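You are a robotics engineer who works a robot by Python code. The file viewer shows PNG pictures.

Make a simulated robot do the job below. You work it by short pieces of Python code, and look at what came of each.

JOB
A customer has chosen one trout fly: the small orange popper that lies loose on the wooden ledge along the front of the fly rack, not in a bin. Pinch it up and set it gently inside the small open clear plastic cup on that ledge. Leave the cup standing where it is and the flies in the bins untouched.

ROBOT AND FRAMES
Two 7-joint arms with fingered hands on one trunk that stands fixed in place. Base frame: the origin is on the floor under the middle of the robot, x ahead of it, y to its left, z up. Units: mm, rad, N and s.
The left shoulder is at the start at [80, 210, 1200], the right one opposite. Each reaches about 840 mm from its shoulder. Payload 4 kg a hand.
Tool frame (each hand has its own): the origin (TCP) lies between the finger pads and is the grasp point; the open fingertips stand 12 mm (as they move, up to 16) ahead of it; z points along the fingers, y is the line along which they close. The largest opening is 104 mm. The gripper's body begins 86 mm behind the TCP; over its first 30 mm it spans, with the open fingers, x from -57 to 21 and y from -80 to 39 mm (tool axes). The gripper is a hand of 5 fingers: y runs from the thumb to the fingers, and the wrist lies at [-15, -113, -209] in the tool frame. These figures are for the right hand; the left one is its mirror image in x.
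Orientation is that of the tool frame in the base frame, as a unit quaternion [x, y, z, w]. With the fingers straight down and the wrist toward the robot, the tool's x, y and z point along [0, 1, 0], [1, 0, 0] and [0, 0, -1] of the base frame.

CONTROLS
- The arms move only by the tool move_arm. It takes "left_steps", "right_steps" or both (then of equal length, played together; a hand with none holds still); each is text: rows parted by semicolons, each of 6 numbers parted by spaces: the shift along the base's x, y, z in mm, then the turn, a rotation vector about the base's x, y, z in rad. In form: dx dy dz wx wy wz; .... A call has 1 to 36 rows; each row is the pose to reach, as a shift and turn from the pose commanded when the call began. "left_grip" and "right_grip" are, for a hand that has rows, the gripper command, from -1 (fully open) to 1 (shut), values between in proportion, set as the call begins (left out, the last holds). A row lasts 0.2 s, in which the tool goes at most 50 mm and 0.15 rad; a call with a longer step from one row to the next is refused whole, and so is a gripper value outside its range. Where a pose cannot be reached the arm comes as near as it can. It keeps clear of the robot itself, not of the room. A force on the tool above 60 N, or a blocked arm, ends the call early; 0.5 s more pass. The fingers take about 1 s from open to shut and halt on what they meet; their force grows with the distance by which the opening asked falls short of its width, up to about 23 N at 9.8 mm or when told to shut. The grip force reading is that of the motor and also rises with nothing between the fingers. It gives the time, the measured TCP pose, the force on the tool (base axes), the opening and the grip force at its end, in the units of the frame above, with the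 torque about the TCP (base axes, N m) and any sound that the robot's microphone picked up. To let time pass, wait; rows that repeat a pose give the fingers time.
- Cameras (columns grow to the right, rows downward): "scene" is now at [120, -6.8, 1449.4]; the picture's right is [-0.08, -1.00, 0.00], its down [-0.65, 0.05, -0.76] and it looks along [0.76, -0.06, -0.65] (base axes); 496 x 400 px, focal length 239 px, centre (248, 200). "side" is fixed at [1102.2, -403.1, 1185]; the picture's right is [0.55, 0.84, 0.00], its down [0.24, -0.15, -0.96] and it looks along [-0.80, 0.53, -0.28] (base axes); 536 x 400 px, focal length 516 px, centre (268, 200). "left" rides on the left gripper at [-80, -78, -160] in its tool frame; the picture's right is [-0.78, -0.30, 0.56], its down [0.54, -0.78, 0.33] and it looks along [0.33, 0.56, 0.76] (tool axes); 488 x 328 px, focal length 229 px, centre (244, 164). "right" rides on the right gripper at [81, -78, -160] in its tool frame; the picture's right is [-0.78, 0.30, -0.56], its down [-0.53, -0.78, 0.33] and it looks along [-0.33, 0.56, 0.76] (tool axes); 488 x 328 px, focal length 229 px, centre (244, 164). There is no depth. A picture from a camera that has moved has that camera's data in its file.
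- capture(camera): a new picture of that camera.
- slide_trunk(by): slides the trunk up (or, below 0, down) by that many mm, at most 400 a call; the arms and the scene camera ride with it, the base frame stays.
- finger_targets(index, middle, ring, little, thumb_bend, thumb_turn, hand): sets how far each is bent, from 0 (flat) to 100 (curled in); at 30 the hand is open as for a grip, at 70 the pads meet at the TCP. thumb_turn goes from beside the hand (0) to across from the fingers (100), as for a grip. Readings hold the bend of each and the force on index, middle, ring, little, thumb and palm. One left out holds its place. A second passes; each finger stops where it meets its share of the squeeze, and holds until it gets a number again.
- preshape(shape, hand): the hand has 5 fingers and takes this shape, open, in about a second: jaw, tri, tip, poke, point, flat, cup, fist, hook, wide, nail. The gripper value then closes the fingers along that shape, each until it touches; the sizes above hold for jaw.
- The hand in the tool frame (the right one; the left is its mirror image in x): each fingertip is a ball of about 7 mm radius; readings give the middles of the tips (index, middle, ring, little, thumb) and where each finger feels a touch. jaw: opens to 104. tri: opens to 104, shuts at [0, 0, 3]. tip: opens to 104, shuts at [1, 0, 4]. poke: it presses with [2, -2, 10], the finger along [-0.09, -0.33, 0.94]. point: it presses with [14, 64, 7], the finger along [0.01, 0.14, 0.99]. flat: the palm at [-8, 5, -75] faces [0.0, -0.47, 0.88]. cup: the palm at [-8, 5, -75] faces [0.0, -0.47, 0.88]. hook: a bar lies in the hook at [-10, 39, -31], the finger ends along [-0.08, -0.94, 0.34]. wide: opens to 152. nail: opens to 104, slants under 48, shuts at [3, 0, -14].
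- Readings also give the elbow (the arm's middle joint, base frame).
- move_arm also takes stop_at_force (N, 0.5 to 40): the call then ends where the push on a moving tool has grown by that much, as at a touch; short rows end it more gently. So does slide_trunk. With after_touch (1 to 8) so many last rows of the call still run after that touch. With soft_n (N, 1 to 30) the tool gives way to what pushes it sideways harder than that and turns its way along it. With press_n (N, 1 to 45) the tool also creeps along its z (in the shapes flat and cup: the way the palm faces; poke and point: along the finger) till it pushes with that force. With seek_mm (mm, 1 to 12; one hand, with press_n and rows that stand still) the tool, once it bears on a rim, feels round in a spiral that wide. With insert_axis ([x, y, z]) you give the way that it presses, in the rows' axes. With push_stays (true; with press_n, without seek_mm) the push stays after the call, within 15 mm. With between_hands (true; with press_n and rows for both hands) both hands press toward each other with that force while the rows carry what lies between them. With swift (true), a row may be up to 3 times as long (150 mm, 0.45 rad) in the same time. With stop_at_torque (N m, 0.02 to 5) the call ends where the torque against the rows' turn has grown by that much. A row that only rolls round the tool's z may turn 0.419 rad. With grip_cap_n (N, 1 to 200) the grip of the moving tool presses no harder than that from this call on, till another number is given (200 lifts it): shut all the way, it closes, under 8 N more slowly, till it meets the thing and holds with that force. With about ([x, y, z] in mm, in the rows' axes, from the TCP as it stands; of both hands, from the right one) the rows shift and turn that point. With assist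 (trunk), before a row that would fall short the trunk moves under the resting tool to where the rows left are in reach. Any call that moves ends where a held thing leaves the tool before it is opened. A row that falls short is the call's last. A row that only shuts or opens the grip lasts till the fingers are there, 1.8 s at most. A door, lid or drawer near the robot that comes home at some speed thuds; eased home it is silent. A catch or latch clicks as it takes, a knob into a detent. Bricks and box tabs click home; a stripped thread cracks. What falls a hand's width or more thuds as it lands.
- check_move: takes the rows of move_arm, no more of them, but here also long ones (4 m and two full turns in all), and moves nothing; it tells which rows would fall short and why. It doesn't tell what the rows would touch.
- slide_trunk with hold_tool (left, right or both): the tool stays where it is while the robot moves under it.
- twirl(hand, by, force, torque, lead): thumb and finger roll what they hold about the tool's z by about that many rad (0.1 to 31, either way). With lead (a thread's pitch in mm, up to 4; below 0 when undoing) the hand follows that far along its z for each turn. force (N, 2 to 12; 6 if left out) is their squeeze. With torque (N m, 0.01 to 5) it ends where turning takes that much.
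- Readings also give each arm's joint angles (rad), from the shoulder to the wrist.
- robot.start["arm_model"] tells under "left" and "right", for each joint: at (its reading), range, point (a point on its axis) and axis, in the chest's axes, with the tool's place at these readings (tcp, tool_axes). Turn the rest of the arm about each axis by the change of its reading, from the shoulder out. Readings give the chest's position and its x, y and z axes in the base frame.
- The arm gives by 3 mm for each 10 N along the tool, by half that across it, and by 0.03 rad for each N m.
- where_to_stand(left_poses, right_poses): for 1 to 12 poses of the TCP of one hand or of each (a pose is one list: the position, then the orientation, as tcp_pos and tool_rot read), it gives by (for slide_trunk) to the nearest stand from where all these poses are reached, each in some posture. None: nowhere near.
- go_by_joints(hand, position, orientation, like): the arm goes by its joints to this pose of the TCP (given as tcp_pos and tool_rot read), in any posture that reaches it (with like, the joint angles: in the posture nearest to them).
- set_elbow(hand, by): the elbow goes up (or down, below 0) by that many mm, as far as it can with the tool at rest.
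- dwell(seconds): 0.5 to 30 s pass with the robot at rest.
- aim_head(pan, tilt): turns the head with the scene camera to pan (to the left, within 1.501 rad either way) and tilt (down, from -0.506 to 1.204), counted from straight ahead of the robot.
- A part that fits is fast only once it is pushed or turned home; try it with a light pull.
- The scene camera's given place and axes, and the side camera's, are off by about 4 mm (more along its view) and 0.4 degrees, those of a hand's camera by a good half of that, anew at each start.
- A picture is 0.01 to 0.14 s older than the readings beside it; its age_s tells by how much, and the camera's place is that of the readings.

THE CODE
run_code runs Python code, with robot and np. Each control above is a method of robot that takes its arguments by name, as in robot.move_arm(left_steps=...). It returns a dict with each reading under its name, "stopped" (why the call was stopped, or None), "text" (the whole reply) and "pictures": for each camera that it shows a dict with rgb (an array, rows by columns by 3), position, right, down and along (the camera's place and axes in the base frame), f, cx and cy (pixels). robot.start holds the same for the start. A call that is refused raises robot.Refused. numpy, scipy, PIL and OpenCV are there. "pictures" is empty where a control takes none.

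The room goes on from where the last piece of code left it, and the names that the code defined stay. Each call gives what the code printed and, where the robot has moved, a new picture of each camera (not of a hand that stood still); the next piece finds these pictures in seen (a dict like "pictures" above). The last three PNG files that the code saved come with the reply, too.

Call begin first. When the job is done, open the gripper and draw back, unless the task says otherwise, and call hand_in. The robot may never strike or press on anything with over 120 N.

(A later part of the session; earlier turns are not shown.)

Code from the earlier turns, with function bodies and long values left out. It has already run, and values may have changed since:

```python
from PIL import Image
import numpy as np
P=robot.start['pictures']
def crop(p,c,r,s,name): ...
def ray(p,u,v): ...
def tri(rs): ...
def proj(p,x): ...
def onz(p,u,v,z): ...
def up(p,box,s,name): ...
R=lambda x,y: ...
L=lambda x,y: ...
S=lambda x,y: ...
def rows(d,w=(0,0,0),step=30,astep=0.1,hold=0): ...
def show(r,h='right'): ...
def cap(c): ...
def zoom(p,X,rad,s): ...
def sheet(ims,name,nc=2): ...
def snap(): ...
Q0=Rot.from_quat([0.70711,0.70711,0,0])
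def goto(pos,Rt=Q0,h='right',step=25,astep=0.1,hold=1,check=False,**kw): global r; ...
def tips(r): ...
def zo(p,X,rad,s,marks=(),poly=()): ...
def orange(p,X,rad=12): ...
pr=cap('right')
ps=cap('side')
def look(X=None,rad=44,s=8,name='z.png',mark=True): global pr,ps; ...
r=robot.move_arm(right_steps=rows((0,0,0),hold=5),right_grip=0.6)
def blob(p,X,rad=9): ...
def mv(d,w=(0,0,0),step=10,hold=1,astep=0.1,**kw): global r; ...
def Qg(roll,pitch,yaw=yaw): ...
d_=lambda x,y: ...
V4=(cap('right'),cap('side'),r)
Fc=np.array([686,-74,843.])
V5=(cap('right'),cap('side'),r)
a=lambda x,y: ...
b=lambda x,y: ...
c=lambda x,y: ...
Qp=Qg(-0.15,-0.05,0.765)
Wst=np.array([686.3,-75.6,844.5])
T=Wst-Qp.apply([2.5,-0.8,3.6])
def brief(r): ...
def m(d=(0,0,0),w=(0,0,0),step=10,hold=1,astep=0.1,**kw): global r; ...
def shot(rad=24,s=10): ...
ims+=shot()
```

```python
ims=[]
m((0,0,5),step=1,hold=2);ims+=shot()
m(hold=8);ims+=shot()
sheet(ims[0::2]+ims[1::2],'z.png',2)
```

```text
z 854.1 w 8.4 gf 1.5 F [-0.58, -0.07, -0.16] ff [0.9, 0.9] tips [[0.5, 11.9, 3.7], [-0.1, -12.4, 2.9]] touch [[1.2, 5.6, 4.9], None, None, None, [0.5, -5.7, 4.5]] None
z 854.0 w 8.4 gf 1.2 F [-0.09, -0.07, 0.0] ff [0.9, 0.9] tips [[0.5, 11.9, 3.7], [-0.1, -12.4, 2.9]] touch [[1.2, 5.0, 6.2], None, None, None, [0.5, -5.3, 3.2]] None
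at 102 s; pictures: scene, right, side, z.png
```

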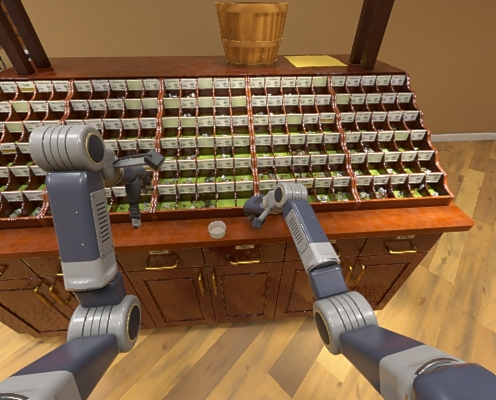

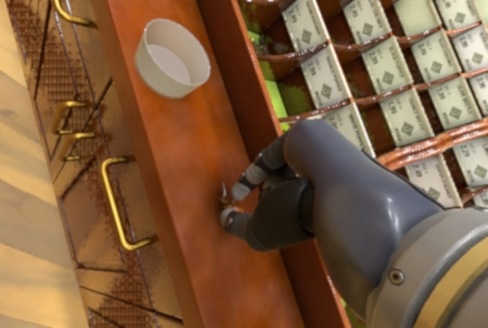

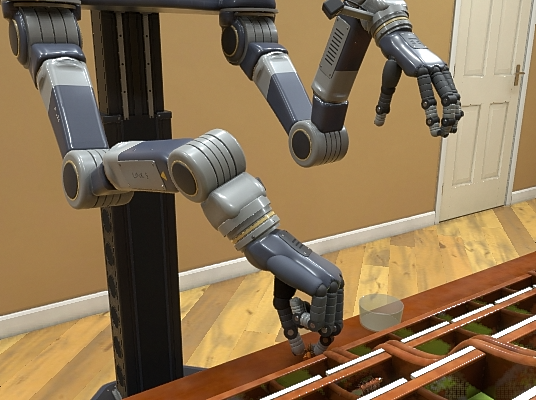

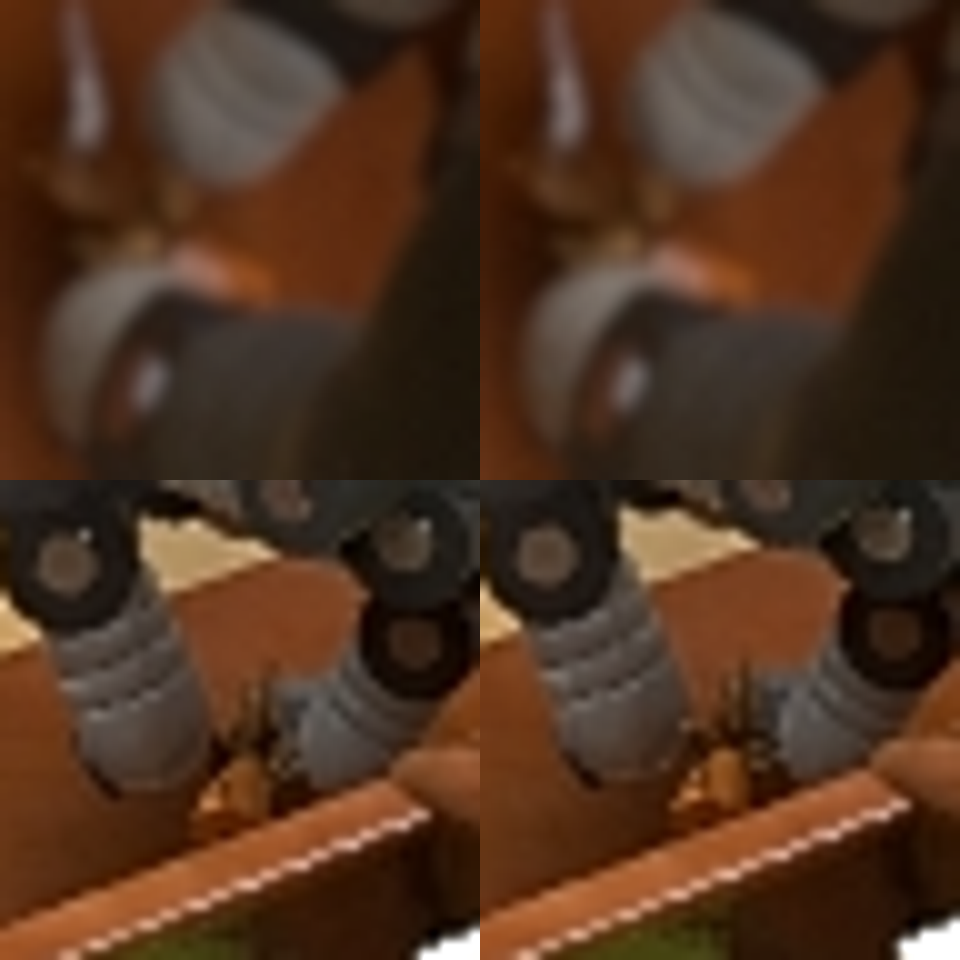

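```python
ims=[]
m((-3,0,6),step=2,hold=0)
m((-8,60,0),step=5,hold=2);ims+=shot()
show(r)
C1=(cap('right'),cap('side'),r)
Cc=np.array([669.5,56.4,862.3])
th=np.linspace(0,2*np.pi,60)
circ=lambda c,R_:[c+R_*np.array([np.cos(t),np.sin(t),0]) for t in th]
pl=[circ(Cc,27.5),circ(Cc-[0,0,26],25)]
sheet([zo(C1[0],Cc-[0,0,12],50,8,poly=pl),zo(C1[1],Cc-[0,0,12],33,12,poly=pl)],'cup.png')
sheet(ims,'z.png',2)
```

```text
z 859.1 w 8.4 gf 0.9 F [0.2, -0.4, 0.3] ff [0.9, 0.9] tips [[0.5, 11.9, 3.7], [-0.1, -12.4, 2.9]] touch [[0.7, 6.1, 4.8], None, None, None, [1.0, -6.4, 3.6]] None
z 859.1 w 8.4 gf 0.8 F [-0.16, -0.38, 0.07] ff [0.9, 0.9] tips [[0.5, 11.9, 3.7], [-0.1, -12.4, 2.9]] touch [[0.9, 5.9, 4.9], None, None, None, [0.8, -5.1, 4.0]] None
tcp_pos [676.8, -17.0, 859.1]
tool_rot [0.395, 0.915, -0.007, 0.081]
force [0.1, 0.4, -0.4]
mean force [-0.16, -0.38, 0.07]
gripper_width 8.4
grasp_force 0.8
bend [65.0, 94.0, 96.0, 97.0, 67.0, 100.0]
finger forces [0.9, 0.0, 0.0, 0.0, 0.9, 0.1]
fingertips [[0.5, 11.9, 3.7], [-8.9, -3.0, -48.2], [-24.9, -7.1, -56.0], [-35.4, -7.6, -62.9], [-0.1, -12.4, 2.9]]
joint angles [-0.178, 0.86, -0.138, 0.897, 0.316, -1.066, -0.557]
stopped None clock 106.4
origin 155 79 scale 8
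origin 346 279 scale 12
at 106 s; pictures: scene, right, side, cup.png, z.png
```

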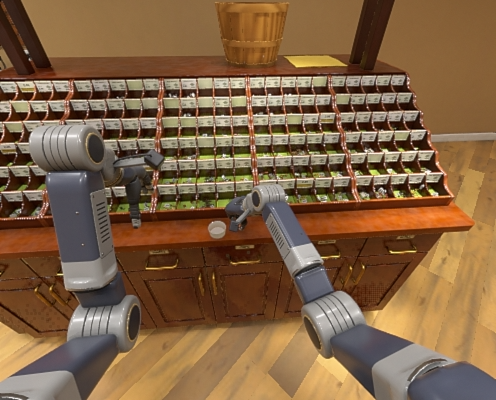

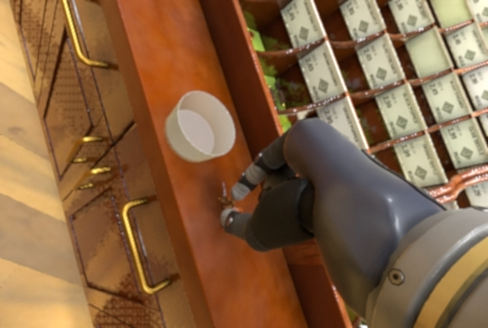

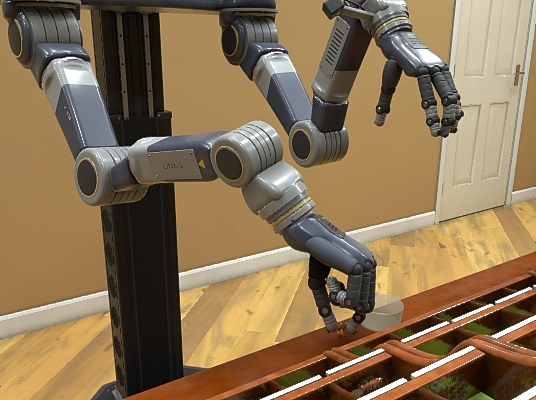

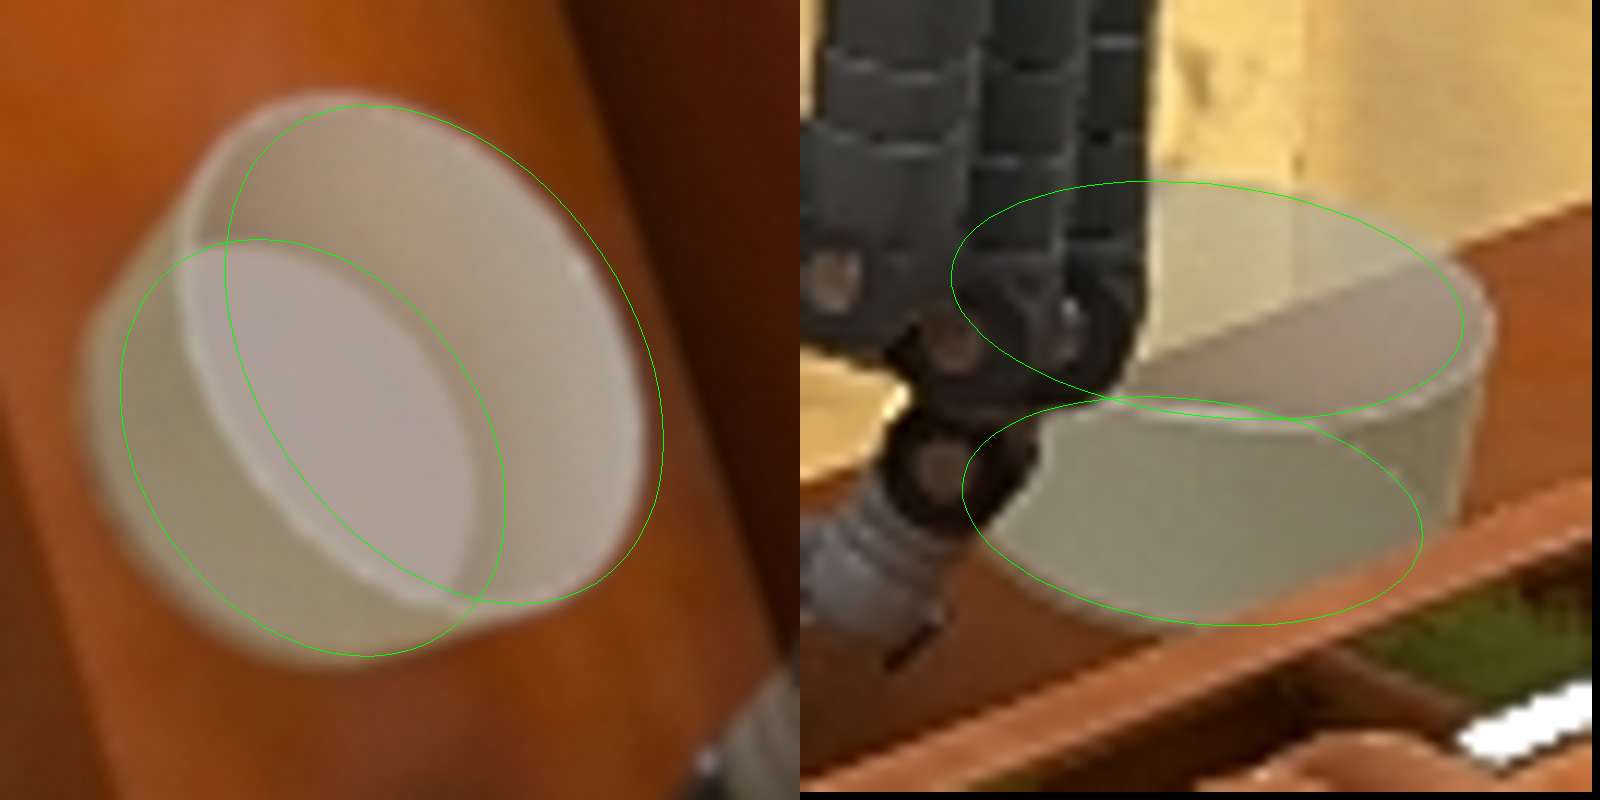

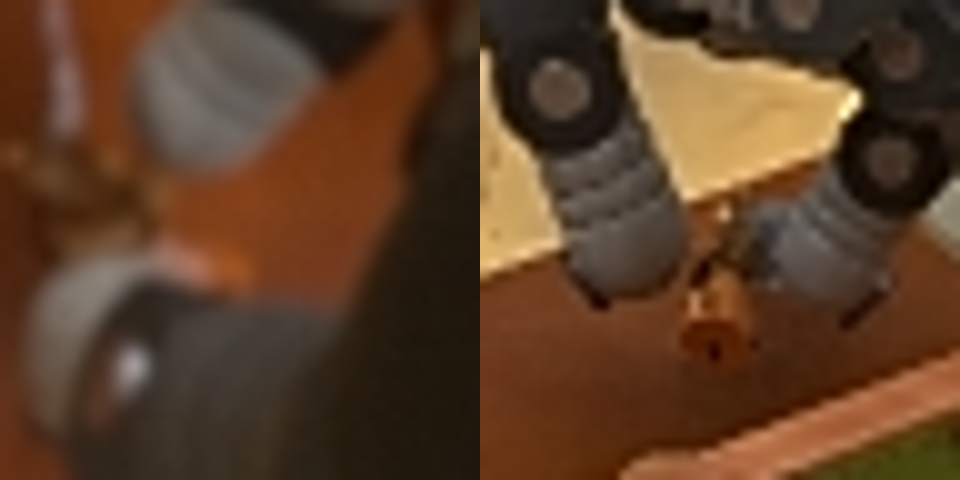

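```python
m((0,8,27),step=5,hold=0)
p=np.array(r['right_tcp_pos'])
m((672.7-676.3,55.5+9,0),step=6,hold=2)
print(r['right_tcp_pos'])
m((0,0,-18),step=3,hold=2)
show(r)
def cupview(name='z.png'):
    global pr,ps
    pr=cap('right');ps=cap('side')
    sheet([zoom(pr,Cc-[0,0,8],56,7),zoom(ps,Cc-[0,0,2],33,12)],name)
cupview()
```

```text
z 886.0 w 8.4 gf 1.1 F [0.6, -0.4, 0.6] ff [0.8, 0.9] tips [[0.5, 11.9, 3.7], [-0.1, -12.4, 2.9]] touch [[1.6, 5.6, 5.1], None, None, None, [1.1, -6.0, 3.7]] None
z 885.0 w 8.4 gf 1.5 F [0.17, 0.23, 0.08] ff [0.8, 0.9] tips [[0.5, 11.9, 3.7], [-0.1, -12.4, 2.9]] touch [[0.9, 5.3, 4.7], None, None, None, [0.7, -5.7, 4.7]] None
[672.4, 56.6, 885.0]
z 868.2 w 8.4 gf 0.8 F [-0.36, -0.25, -0.14] ff [0.9, 1.0] tips [[0.5, 11.9, 3.7], [-0.1, -12.4, 2.9]] touch [[0.5, 6.4, 4.8], None, None, None, [0.9, -6.0, 3.9]] None
tcp_pos [671.9, 56.1, 868.2]
tool_rot [0.395, 0.915, -0.007, 0.081]
force [0.3, 0.7, 0.6]
mean force [-0.36, -0.25, -0.14]
gripper_width 8.4
grasp_force 0.8
bend [65.0, 94.0, 96.0, 97.0, 67.0, 100.0]
finger forces [0.9, 0.0, 0.0, 0.0, 1.0, 0.1]
fingertips [[0.5, 11.9, 3.7], [-8.9, -3.0, -48.2], [-24.9, -7.1, -56.0], [-35.4, -7.6, -62.9], [-0.1, -12.4, 2.9]]
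joint angles [-0.311, 0.944, -0.169, 0.785, 0.244, -1.014, -0.4]
stopped None clock 112.4
at 112 s; pictures: scene, right, side, z.png
```

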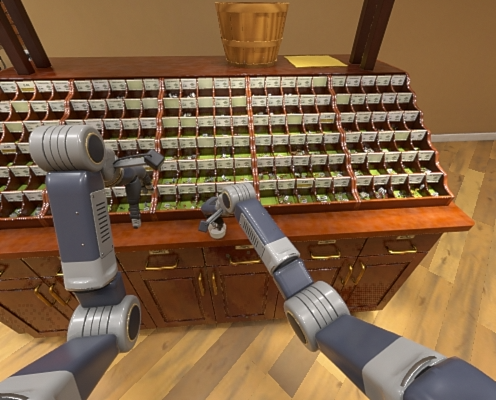

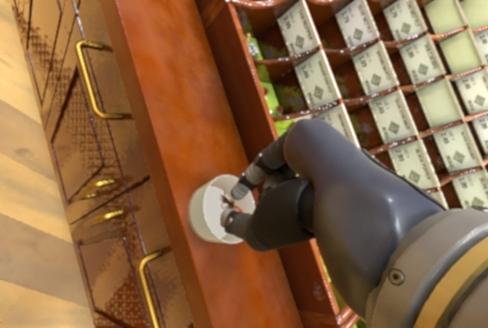

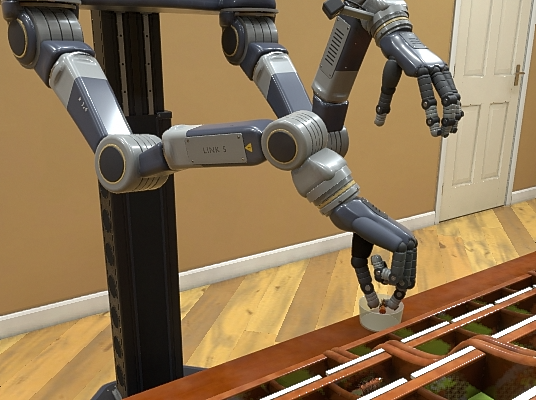

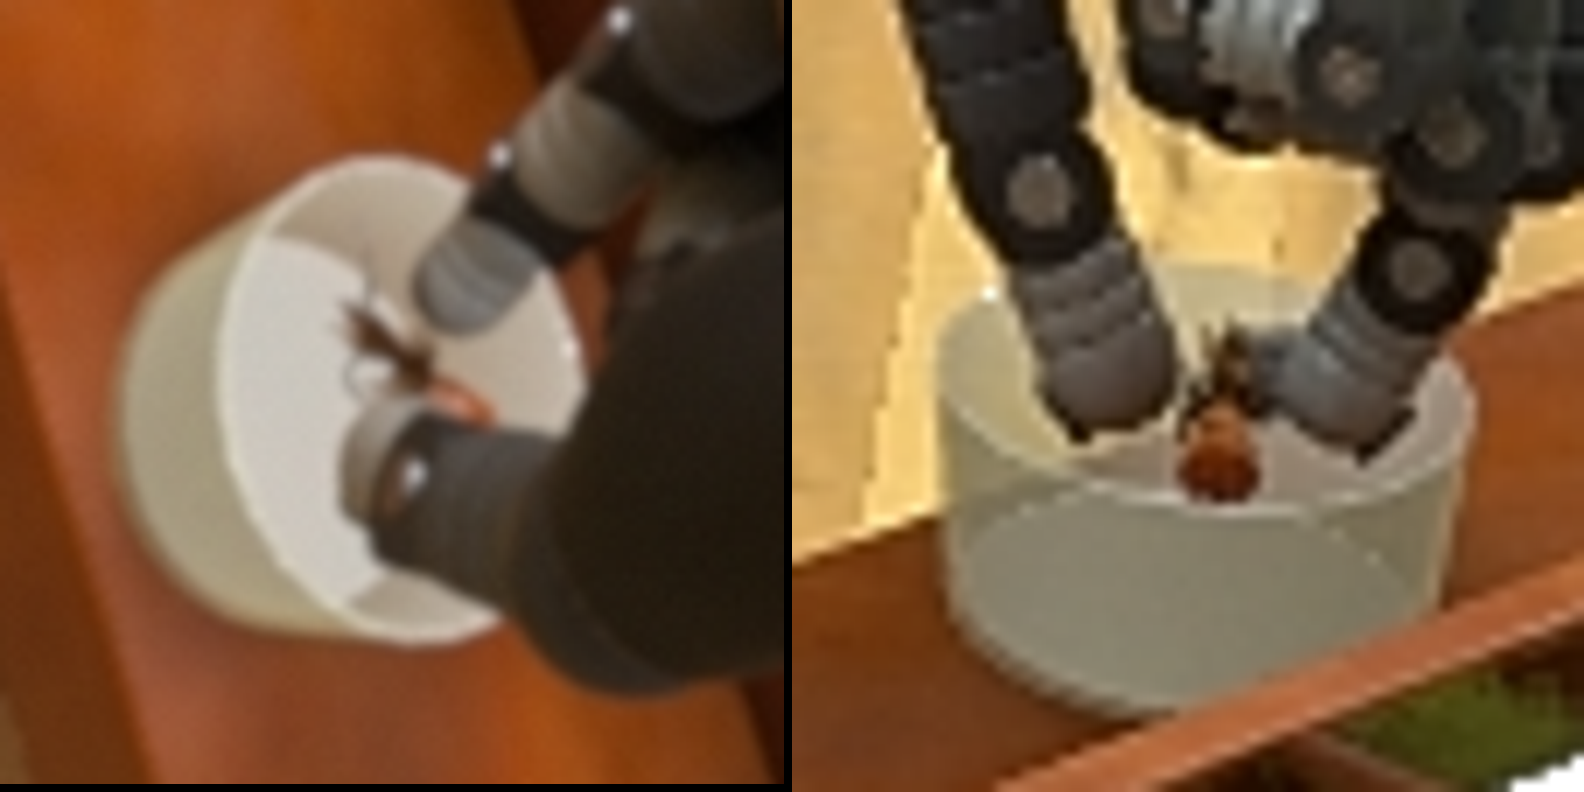

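```python
m((-0.6,-3.2,0),step=2,hold=1)
m((0,0,-7),step=1.5,hold=2)
show(r);cupview()
```

```text
z 869.3 w 8.4 gf 1.1 F [0.0, -0.1, 0.8] ff [0.9, 0.9] tips [[0.5, 11.9, 3.7], [-0.1, -12.4, 2.9]] touch [[0.4, 6.3, 4.7], None, None, None, [1.0, -5.8, 4.7]] None
z 861.2 w 8.4 gf 0.7 F [-0.19, -0.23, -0.02] ff [0.9, 0.9] tips [[0.5, 11.9, 3.7], [-0.1, -12.4, 2.9]] touch [[0.5, 6.0, 5.3], None, None, None, [1.4, -5.7, 3.5]] None
tcp_pos [672.2, 52.6, 861.2]
tool_rot [0.395, 0.915, -0.007, 0.081]
force [0.4, 0.4, 0.7]
mean force [-0.19, -0.23, -0.02]
gripper_width 8.4
grasp_force 0.7
bend [65.0, 94.0, 96.0, 97.0, 67.0, 100.0]
finger forces [0.9, 0.1, 0.0, 0.0, 0.9, 0.0]
fingertips [[0.5, 11.9, 3.7], [-8.9, -3.0, -48.2], [-24.9, -7.1, -56.0], [-35.4, -7.6, -62.9], [-0.1, -12.4, 2.9]]
joint angles [-0.305, 0.93, -0.168, 0.785, 0.248, -1.002, -0.41]
stopped None clock 114.6
at 115 s; pictures: scene, right, side, z.png
```

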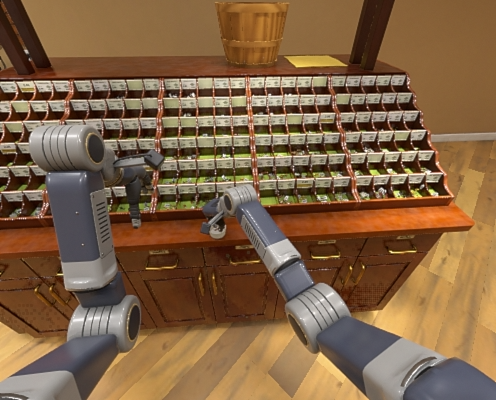

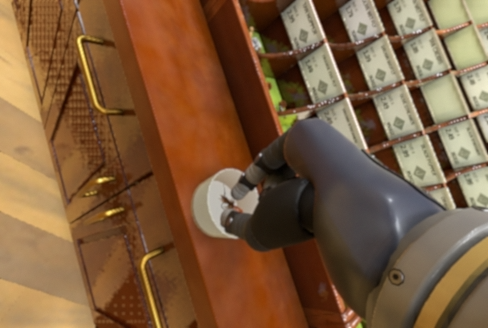

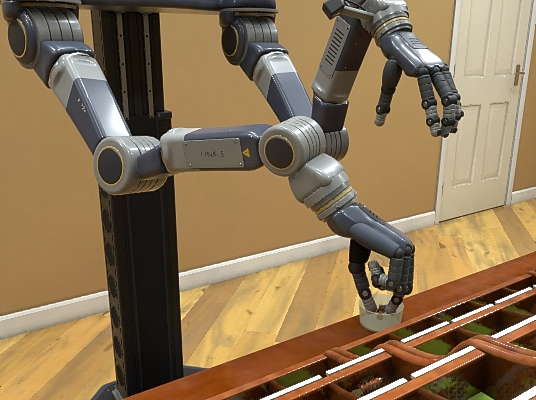

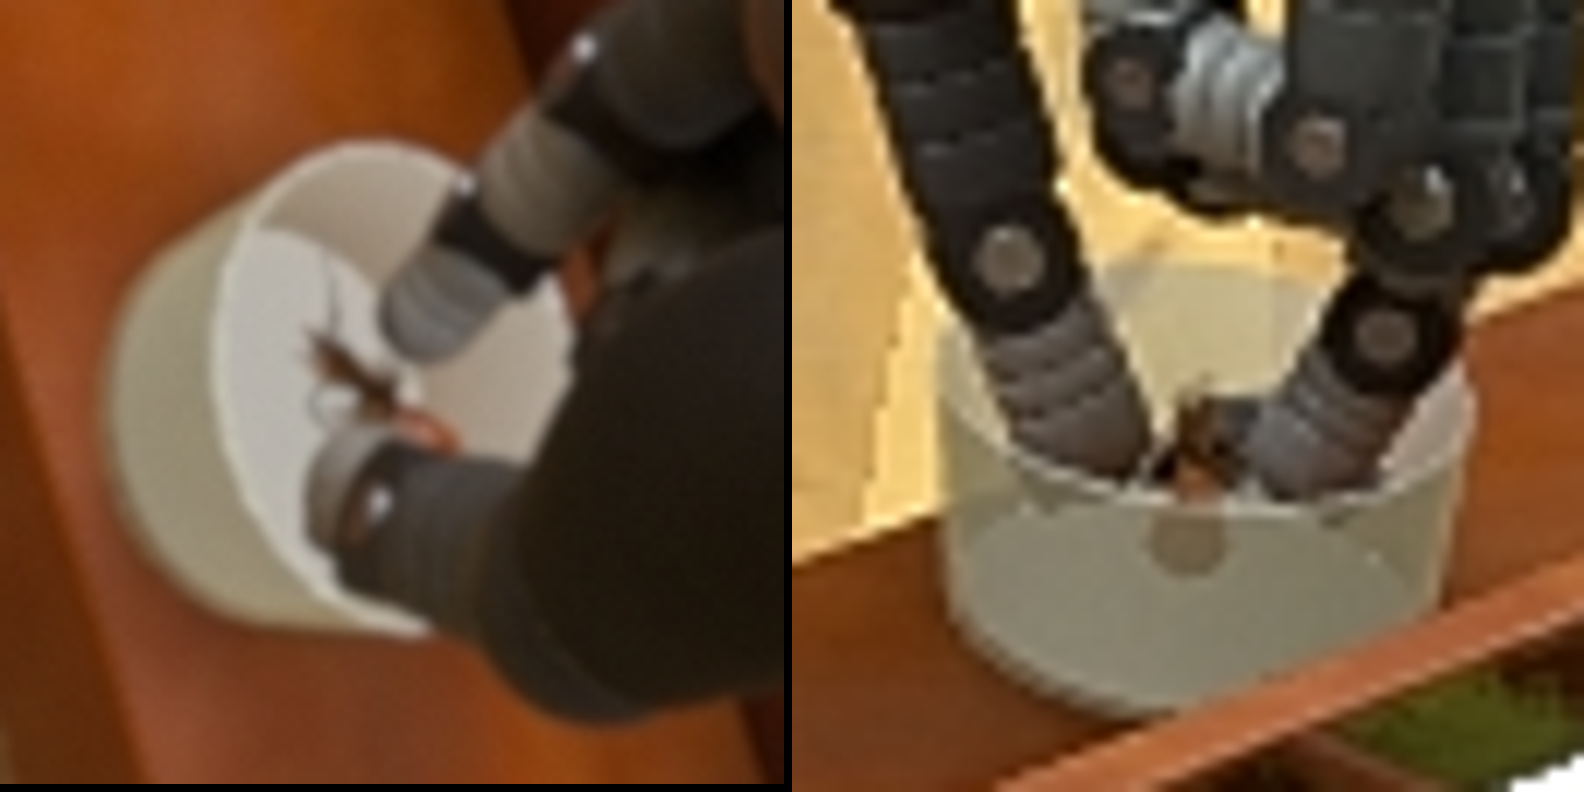

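```python
m((0.5,0.6,-3.5),step=1.2,hold=2)
show(r);cupview()
```

```text
z 858.6 w 8.3 gf 0.3 F [-0.3, -0.32, 1.9] ff [3.4, 2.3] tips [[0.5, 11.9, 3.7], [-0.1, -12.4, 2.9]] touch [[1.6, 24.6, -5.0], None, None, None, [1.5, -14.0, 0.2]] None
tcp_pos [673.2, 51.4, 858.6]
tool_rot [0.395, 0.915, -0.005, 0.082]
force [0.2, -0.4, 2.2]
mean force [-0.3, -0.32, 1.9]
gripper_width 8.3
grasp_force 0.3
bend [65.0, 94.0, 96.0, 97.0, 67.0, 100.0]
finger forces [3.4, 0.0, 0.1, 0.0, 2.3, 0.1]
fingertips [[0.5, 11.9, 3.7], [-8.9, -3.0, -48.2], [-24.9, -7.1, -56.0], [-35.4, -7.6, -62.9], [-0.1, -12.4, 2.9]]
joint angles [-0.305, 0.93, -0.168, 0.777, 0.25, -0.99, -0.414]
stopped None clock 115.7
at 116 s; pictures: scene, side, z.png
```

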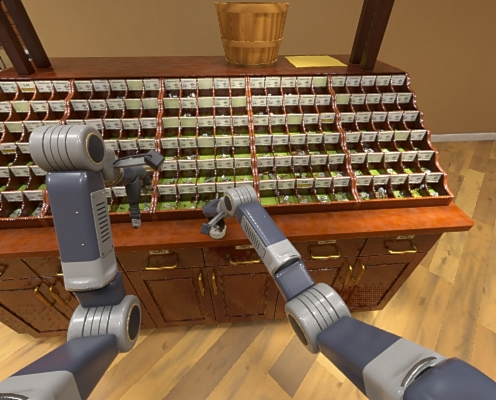

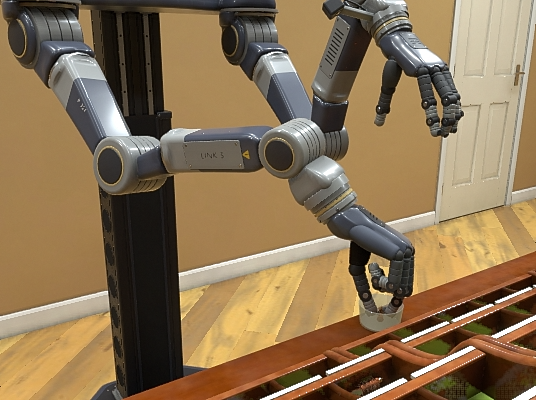

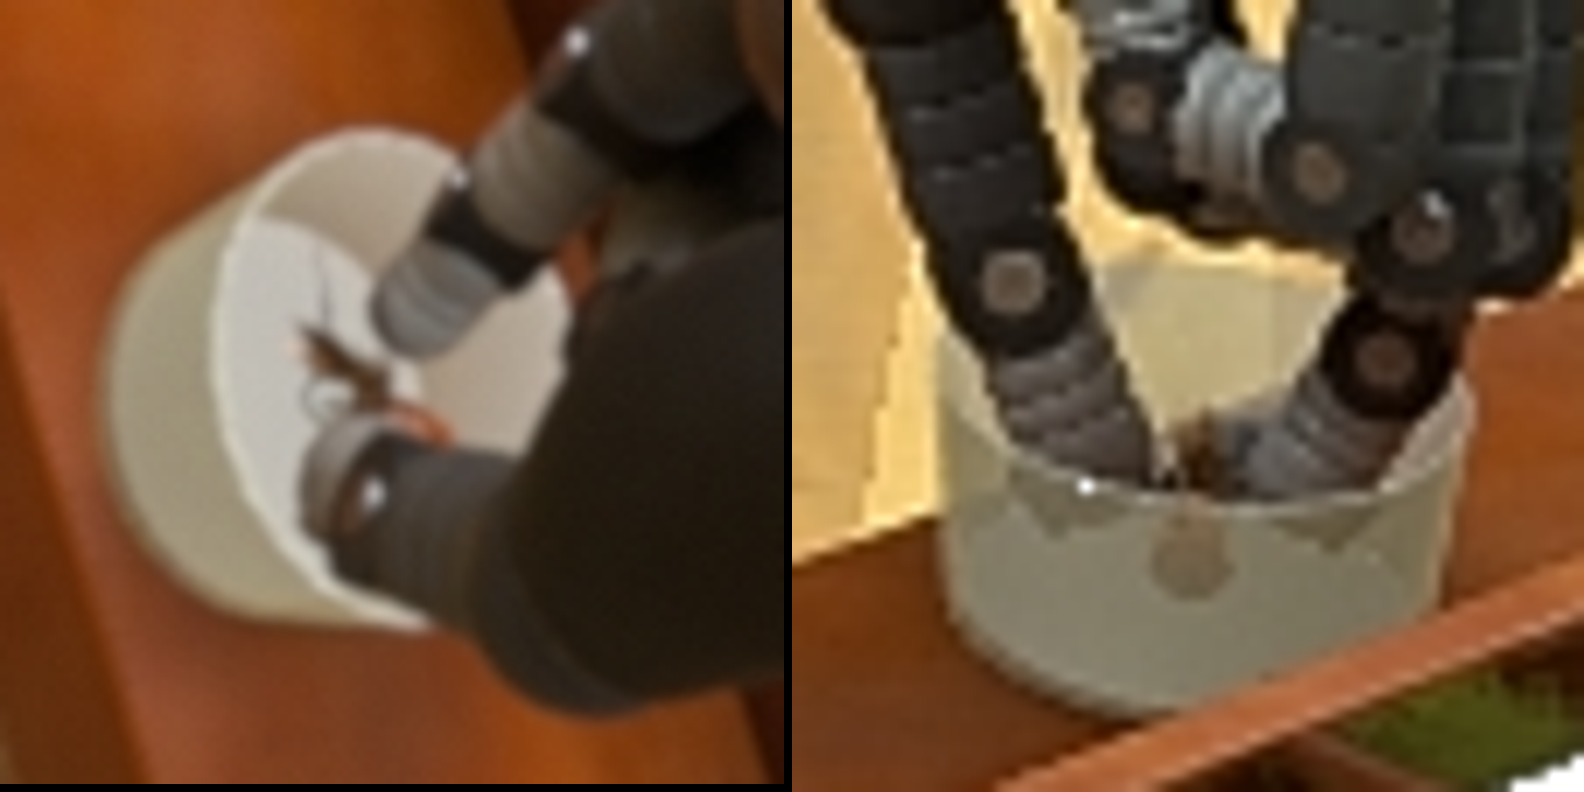

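```python
m((0,0,3.0),step=1,hold=3)
show(r)
```

```text
z 860.4 w 8.3 gf 1.2 F [-0.44, -0.21, 0.03] ff [1.1, 1.1] tips [[0.5, 11.9, 3.7], [-0.1, -12.4, 2.9]] touch [[1.4, 6.8, 4.6], None, None, None, [1.1, -5.9, 3.6]] None
tcp_pos [673.6, 54.1, 860.4]
tool_rot [0.395, 0.915, -0.007, 0.081]
force [-0.2, 0.1, -0.1]
mean force [-0.44, -0.21, 0.03]
gripper_width 8.3
grasp_force 1.2
bend [65.0, 94.0, 96.0, 97.0, 67.0, 100.0]
finger forces [1.1, 0.1, 0.1, 0.1, 1.1, 0.0]
fingertips [[0.5, 11.9, 3.7], [-8.9, -3.0, -48.2], [-24.9, -7.1, -56.0], [-35.4, -7.6, -62.9], [-0.1, -12.4, 2.9]]
joint angles [-0.307, 0.934, -0.168, 0.777, 0.248, -0.997, -0.41]
stopped None clock 117.2
at 117 s; pictures: scene, side
```

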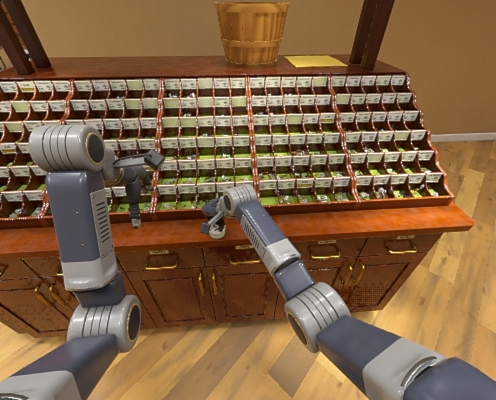

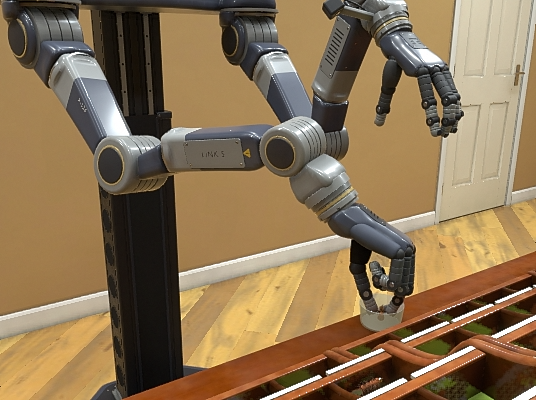

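```python
m((0,0,1.2),step=1.2,hold=2)
m(hold=5,right_grip=1-11.5/52)
print([l for l in r['text'].split('\n') if 'sound' in l or 'heard' in l])
cupview()
```

```text
z 862.1 w 8.3 gf 0.6 F [-0.39, -0.23, 0.22] ff [1.1, 1.1] tips [[0.5, 11.9, 3.7], [-0.1, -12.4, 2.9]] touch [[0.6, 7.2, 5.0], None, None, None, [0.9, -5.5, 3.5]] None
z 862.2 w 10.3 gf 0.1 F [0.02, 0.01, -0.11] ff [0.1, 0.1] tips [[1.2, 12.8, 3.2], [-0.1, -13.9, 2.5]] touch None None
[]
at 119 s; pictures: scene, side, z.png
```

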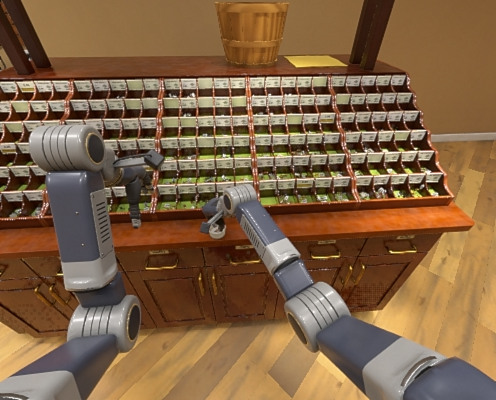

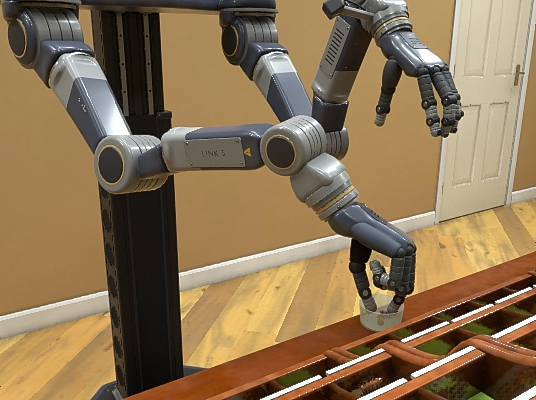

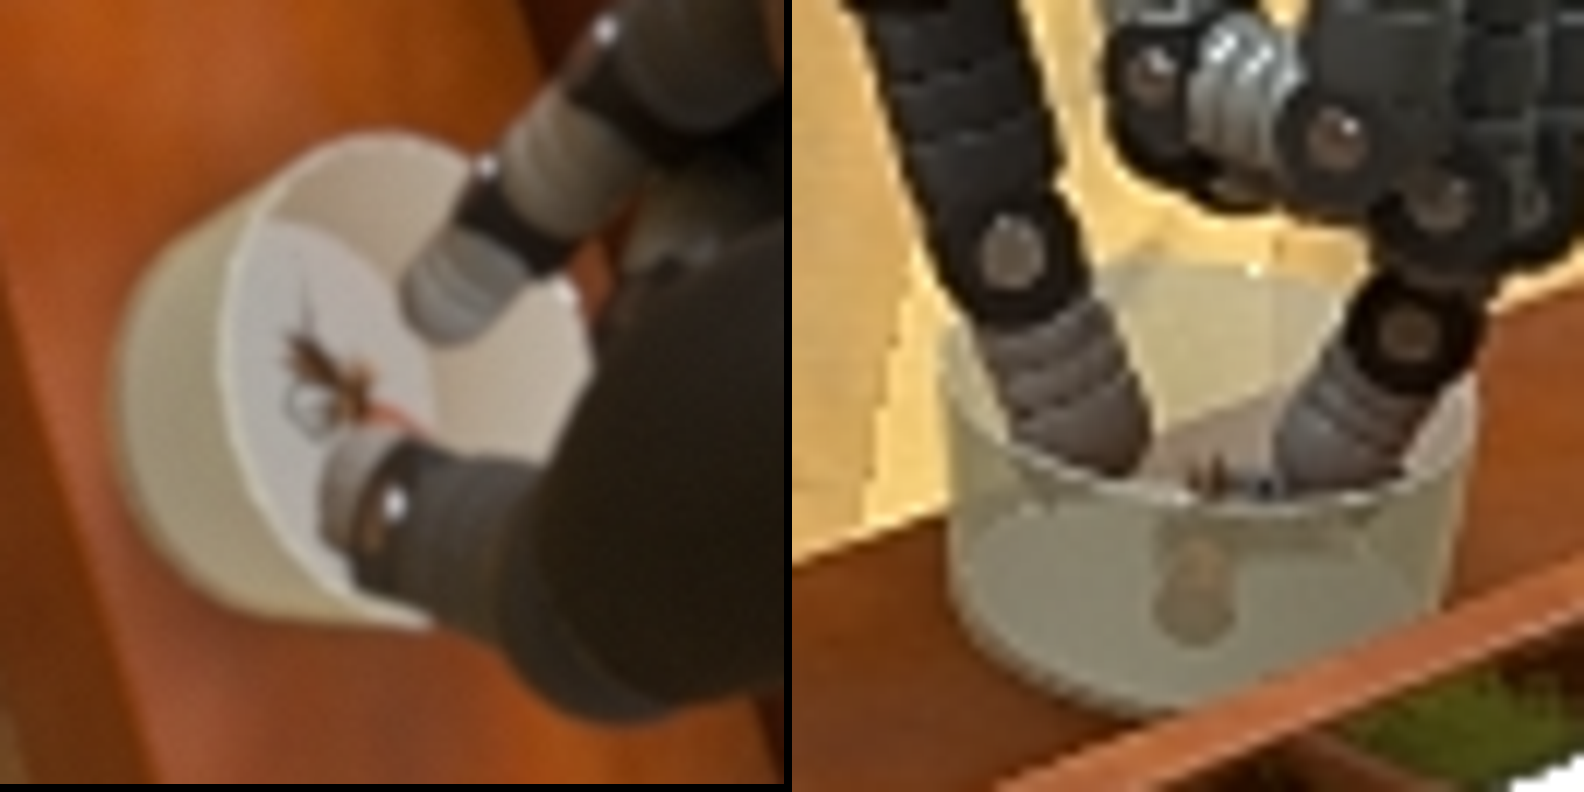

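```python
m((0,0,12),step=2,hold=0)
m((0,0,35),step=8,hold=0)
goto((660,0,925),Q0,step=15,astep=0.08,hold=2)
cupview()
```

```text
z 873.5 w 8.7 gf 0.1 F [-0.1, 0.0, 0.7] ff [0.0, 0.1] tips [[1.1, 12.2, 4.2], [-0.1, -13.9, 2.5]] touch None None
z 910.2 w 8.7 gf 0.1 F [0.2, 0.2, -0.6] ff [0.1, 0.0] tips [[1.1, 12.2, 4.2], [-0.1, -13.9, 2.5]] touch None None
tcp_pos [660.1, 1.0, 923.0]
tool_rot [0.71, 0.705, 0.0, -0.002]
force [0.7, -0.8, -0.5]
mean force [-0.15, -0.39, 0.03]
gripper_width 8.7
grasp_force 0.1
bend [65.0, 93.0, 95.0, 96.0, 66.0, 100.0]
finger forces [0.0, 0.0, 0.0, 0.1, 0.0, 0.0]
fingertips [[1.1, 12.2, 4.2], [-8.9, -3.6, -47.1], [-24.9, -7.1, -56.0], [-36.4, -8.0, -61.5], [-0.1, -13.9, 2.5]]
joint angles [-0.346, 0.941, -0.112, 1.005, -0.175, -1.354, 0.433]
stopped None clock 124.8
at 125 s; pictures: scene, right, side, z.png
```

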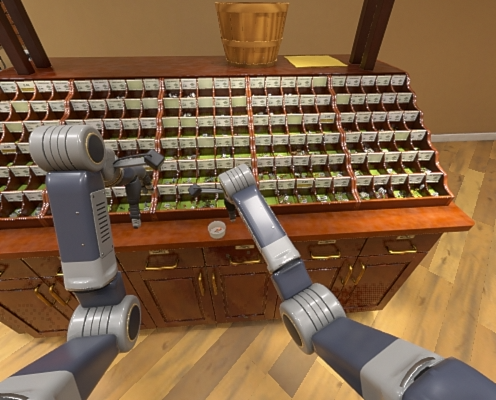

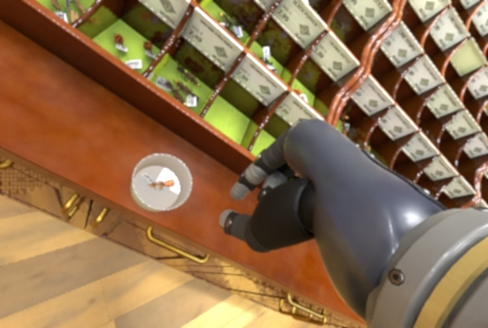

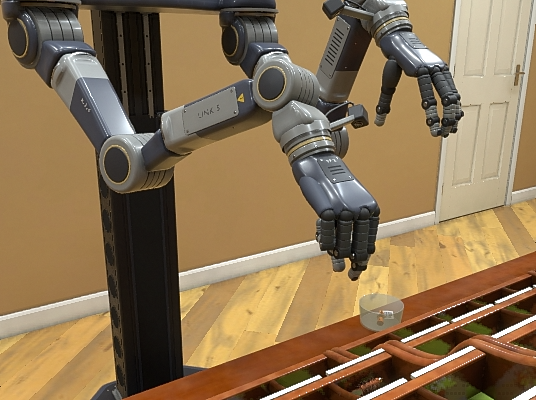

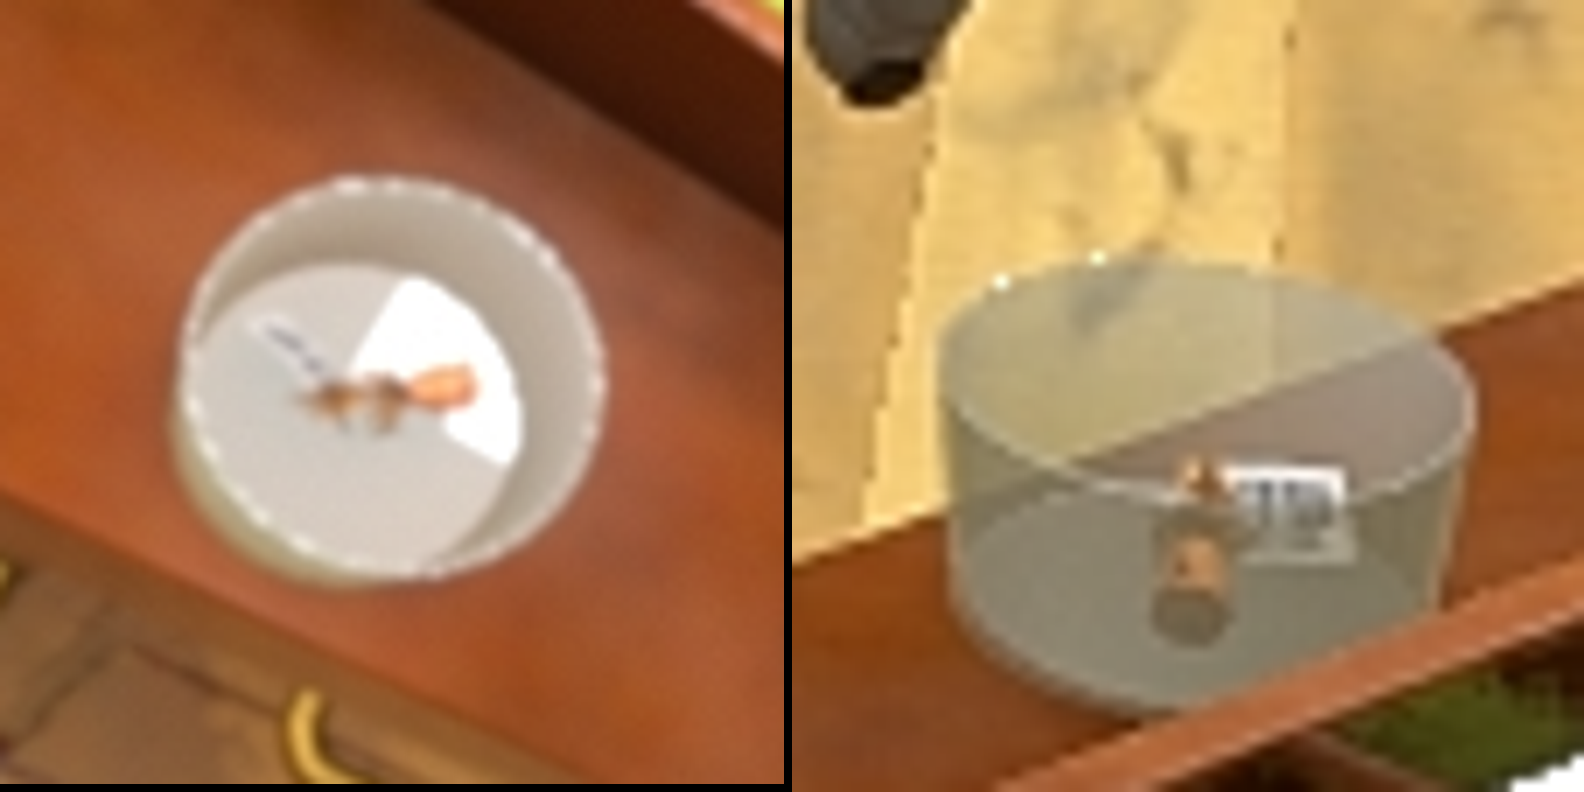

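```python
goto((570,-200,1050),Q0,step=25,hold=1)
r=robot.preshape(shape='jaw',hand='right')
m(hold=4,right_grip=-1,grip_cap_n=200)
r=robot.dwell(seconds=2);show(r)
ps=cap('side');pl_=cap('left')
box=(230,270,480,400)
f=lambda p,b,s:Image.fromarray(p['rgb']).crop(b).resize(((b[2]-b[0])*s,(b[3]-b[1])*s),Image.BICUBIC)
sheet([f(P['side'],box,3),f(ps,box,3),f(P['left'],(238,0,488,160),3),f(pl_,(238,0,488,160),3)],'z.png')
```

```text
tcp_pos [569.3, -199.9, 1050.9]
tool_rot [0.706, 0.708, 0.001, 0.0]
force [-0.1, -0.2, -0.1]
gripper_width 8.7
grasp_force 0.0
bend [65.0, 93.0, 95.0, 96.0, 66.0, 100.0]
finger forces [0.1, 0.1, 0.0, 0.0, 0.1, 0.0]
fingertips [[1.1, 12.2, 4.2], [-8.9, -3.6, -47.1], [-24.9, -7.1, -56.0], [-36.4, -8.0, -61.5], [-0.1, -13.9, 2.5]]
joint angles [0.0, 0.909, 0.021, 1.651, -0.002, -1.911, -0.021]
stopped None clock 127.6
z 1050.7 w 97.0 gf 0.0 F [0.18, -0.04, 0.17] ff [0.1, 0.1] tips [[5.8, 54.6, 3.1], [0.0, -60.2, 1.4]] touch None None
tcp_pos [569.2, -199.7, 1050.7]
tool_rot [0.706, 0.708, 0.001, 0.0]
force [-1.1, -0.4, 0.1]
mean force [-0.15, 0.04, -0.19]
gripper_width 97.0
grasp_force 0.1
bend [33.0, 30.0, 30.0, 30.0, 34.0, 97.0]
finger forces [0.0, 0.0, 0.0, 0.0, 0.0, 0.0]
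fingertips [[5.8, 54.6, 3.1], [-11.2, 59.0, 4.3], [-26.9, 60.5, -0.5], [-43.3, 57.1, -19.0], [0.0, -60.2, 1.4]]
joint angles [0.0, 0.909, 0.019, 1.651, -0.002, -1.911, -0.021]
stopped None clock 131.8
at 132 s; pictures: scene, right, side, z.png
```

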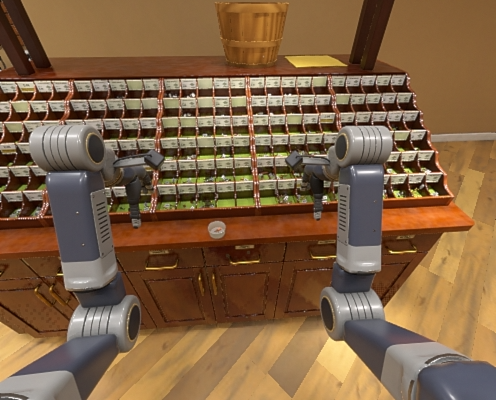

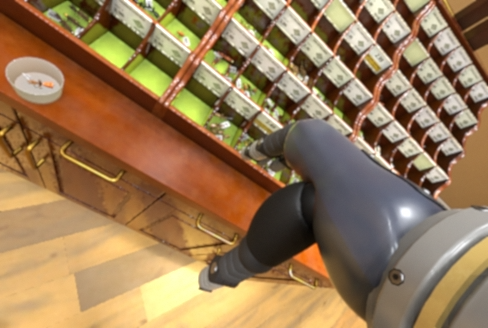

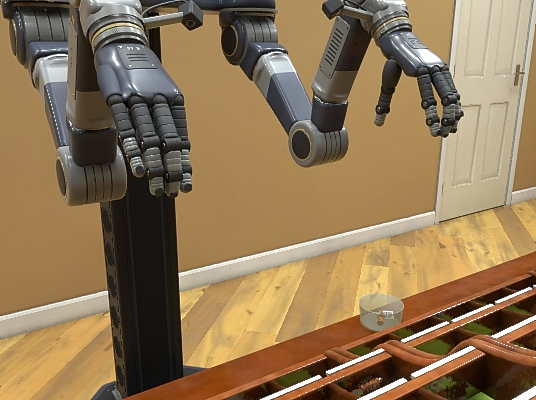

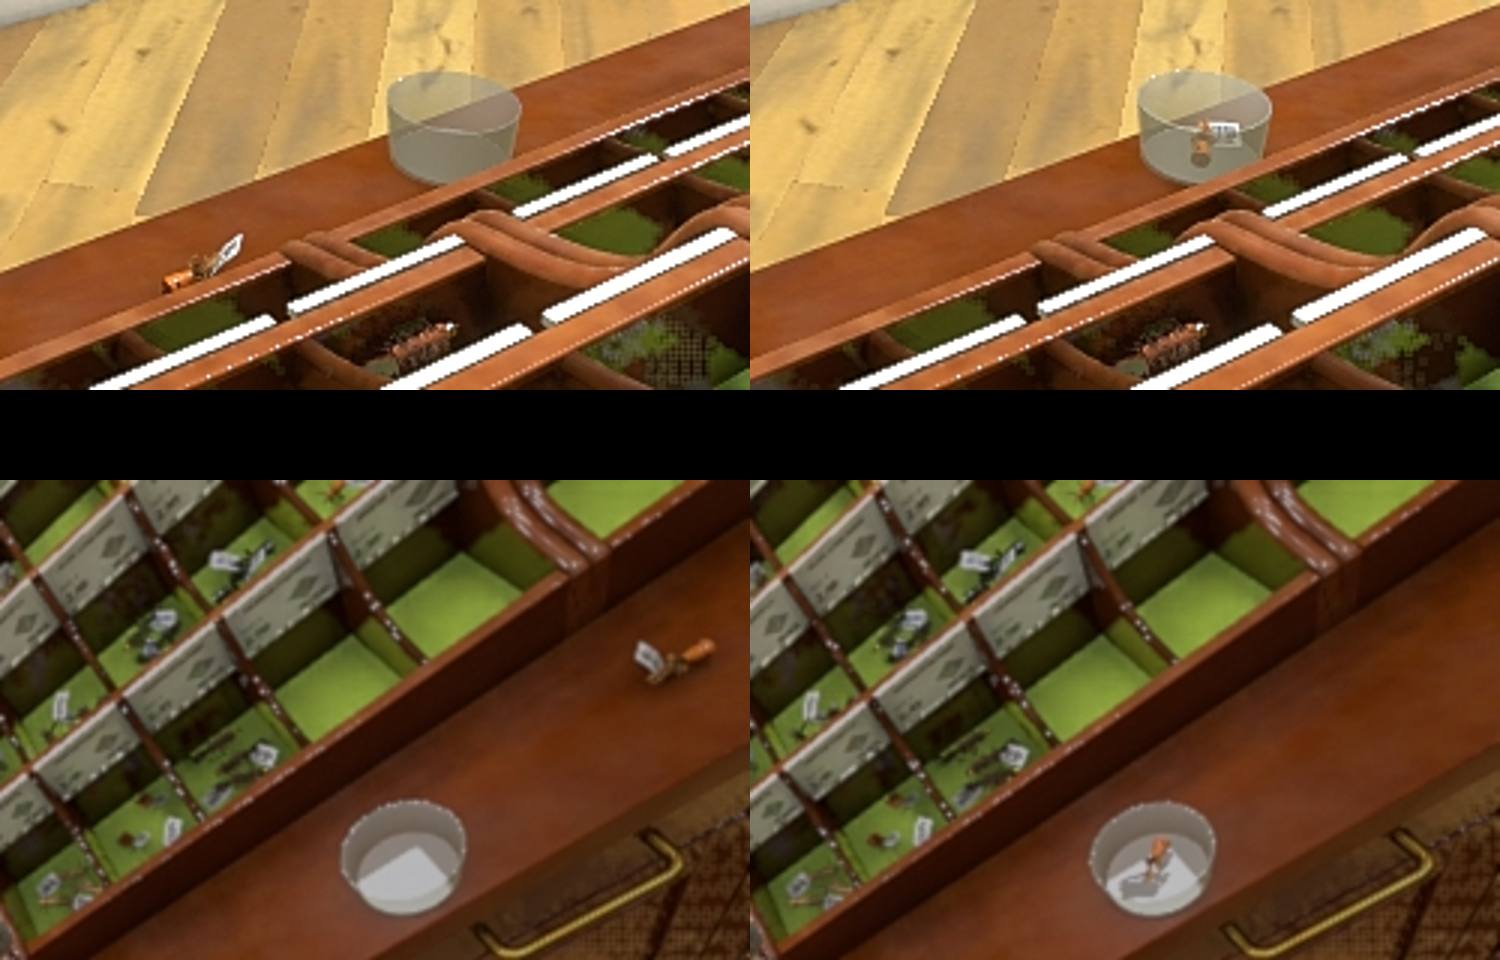

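Request:
hand_in()

```text
Handed in.
```

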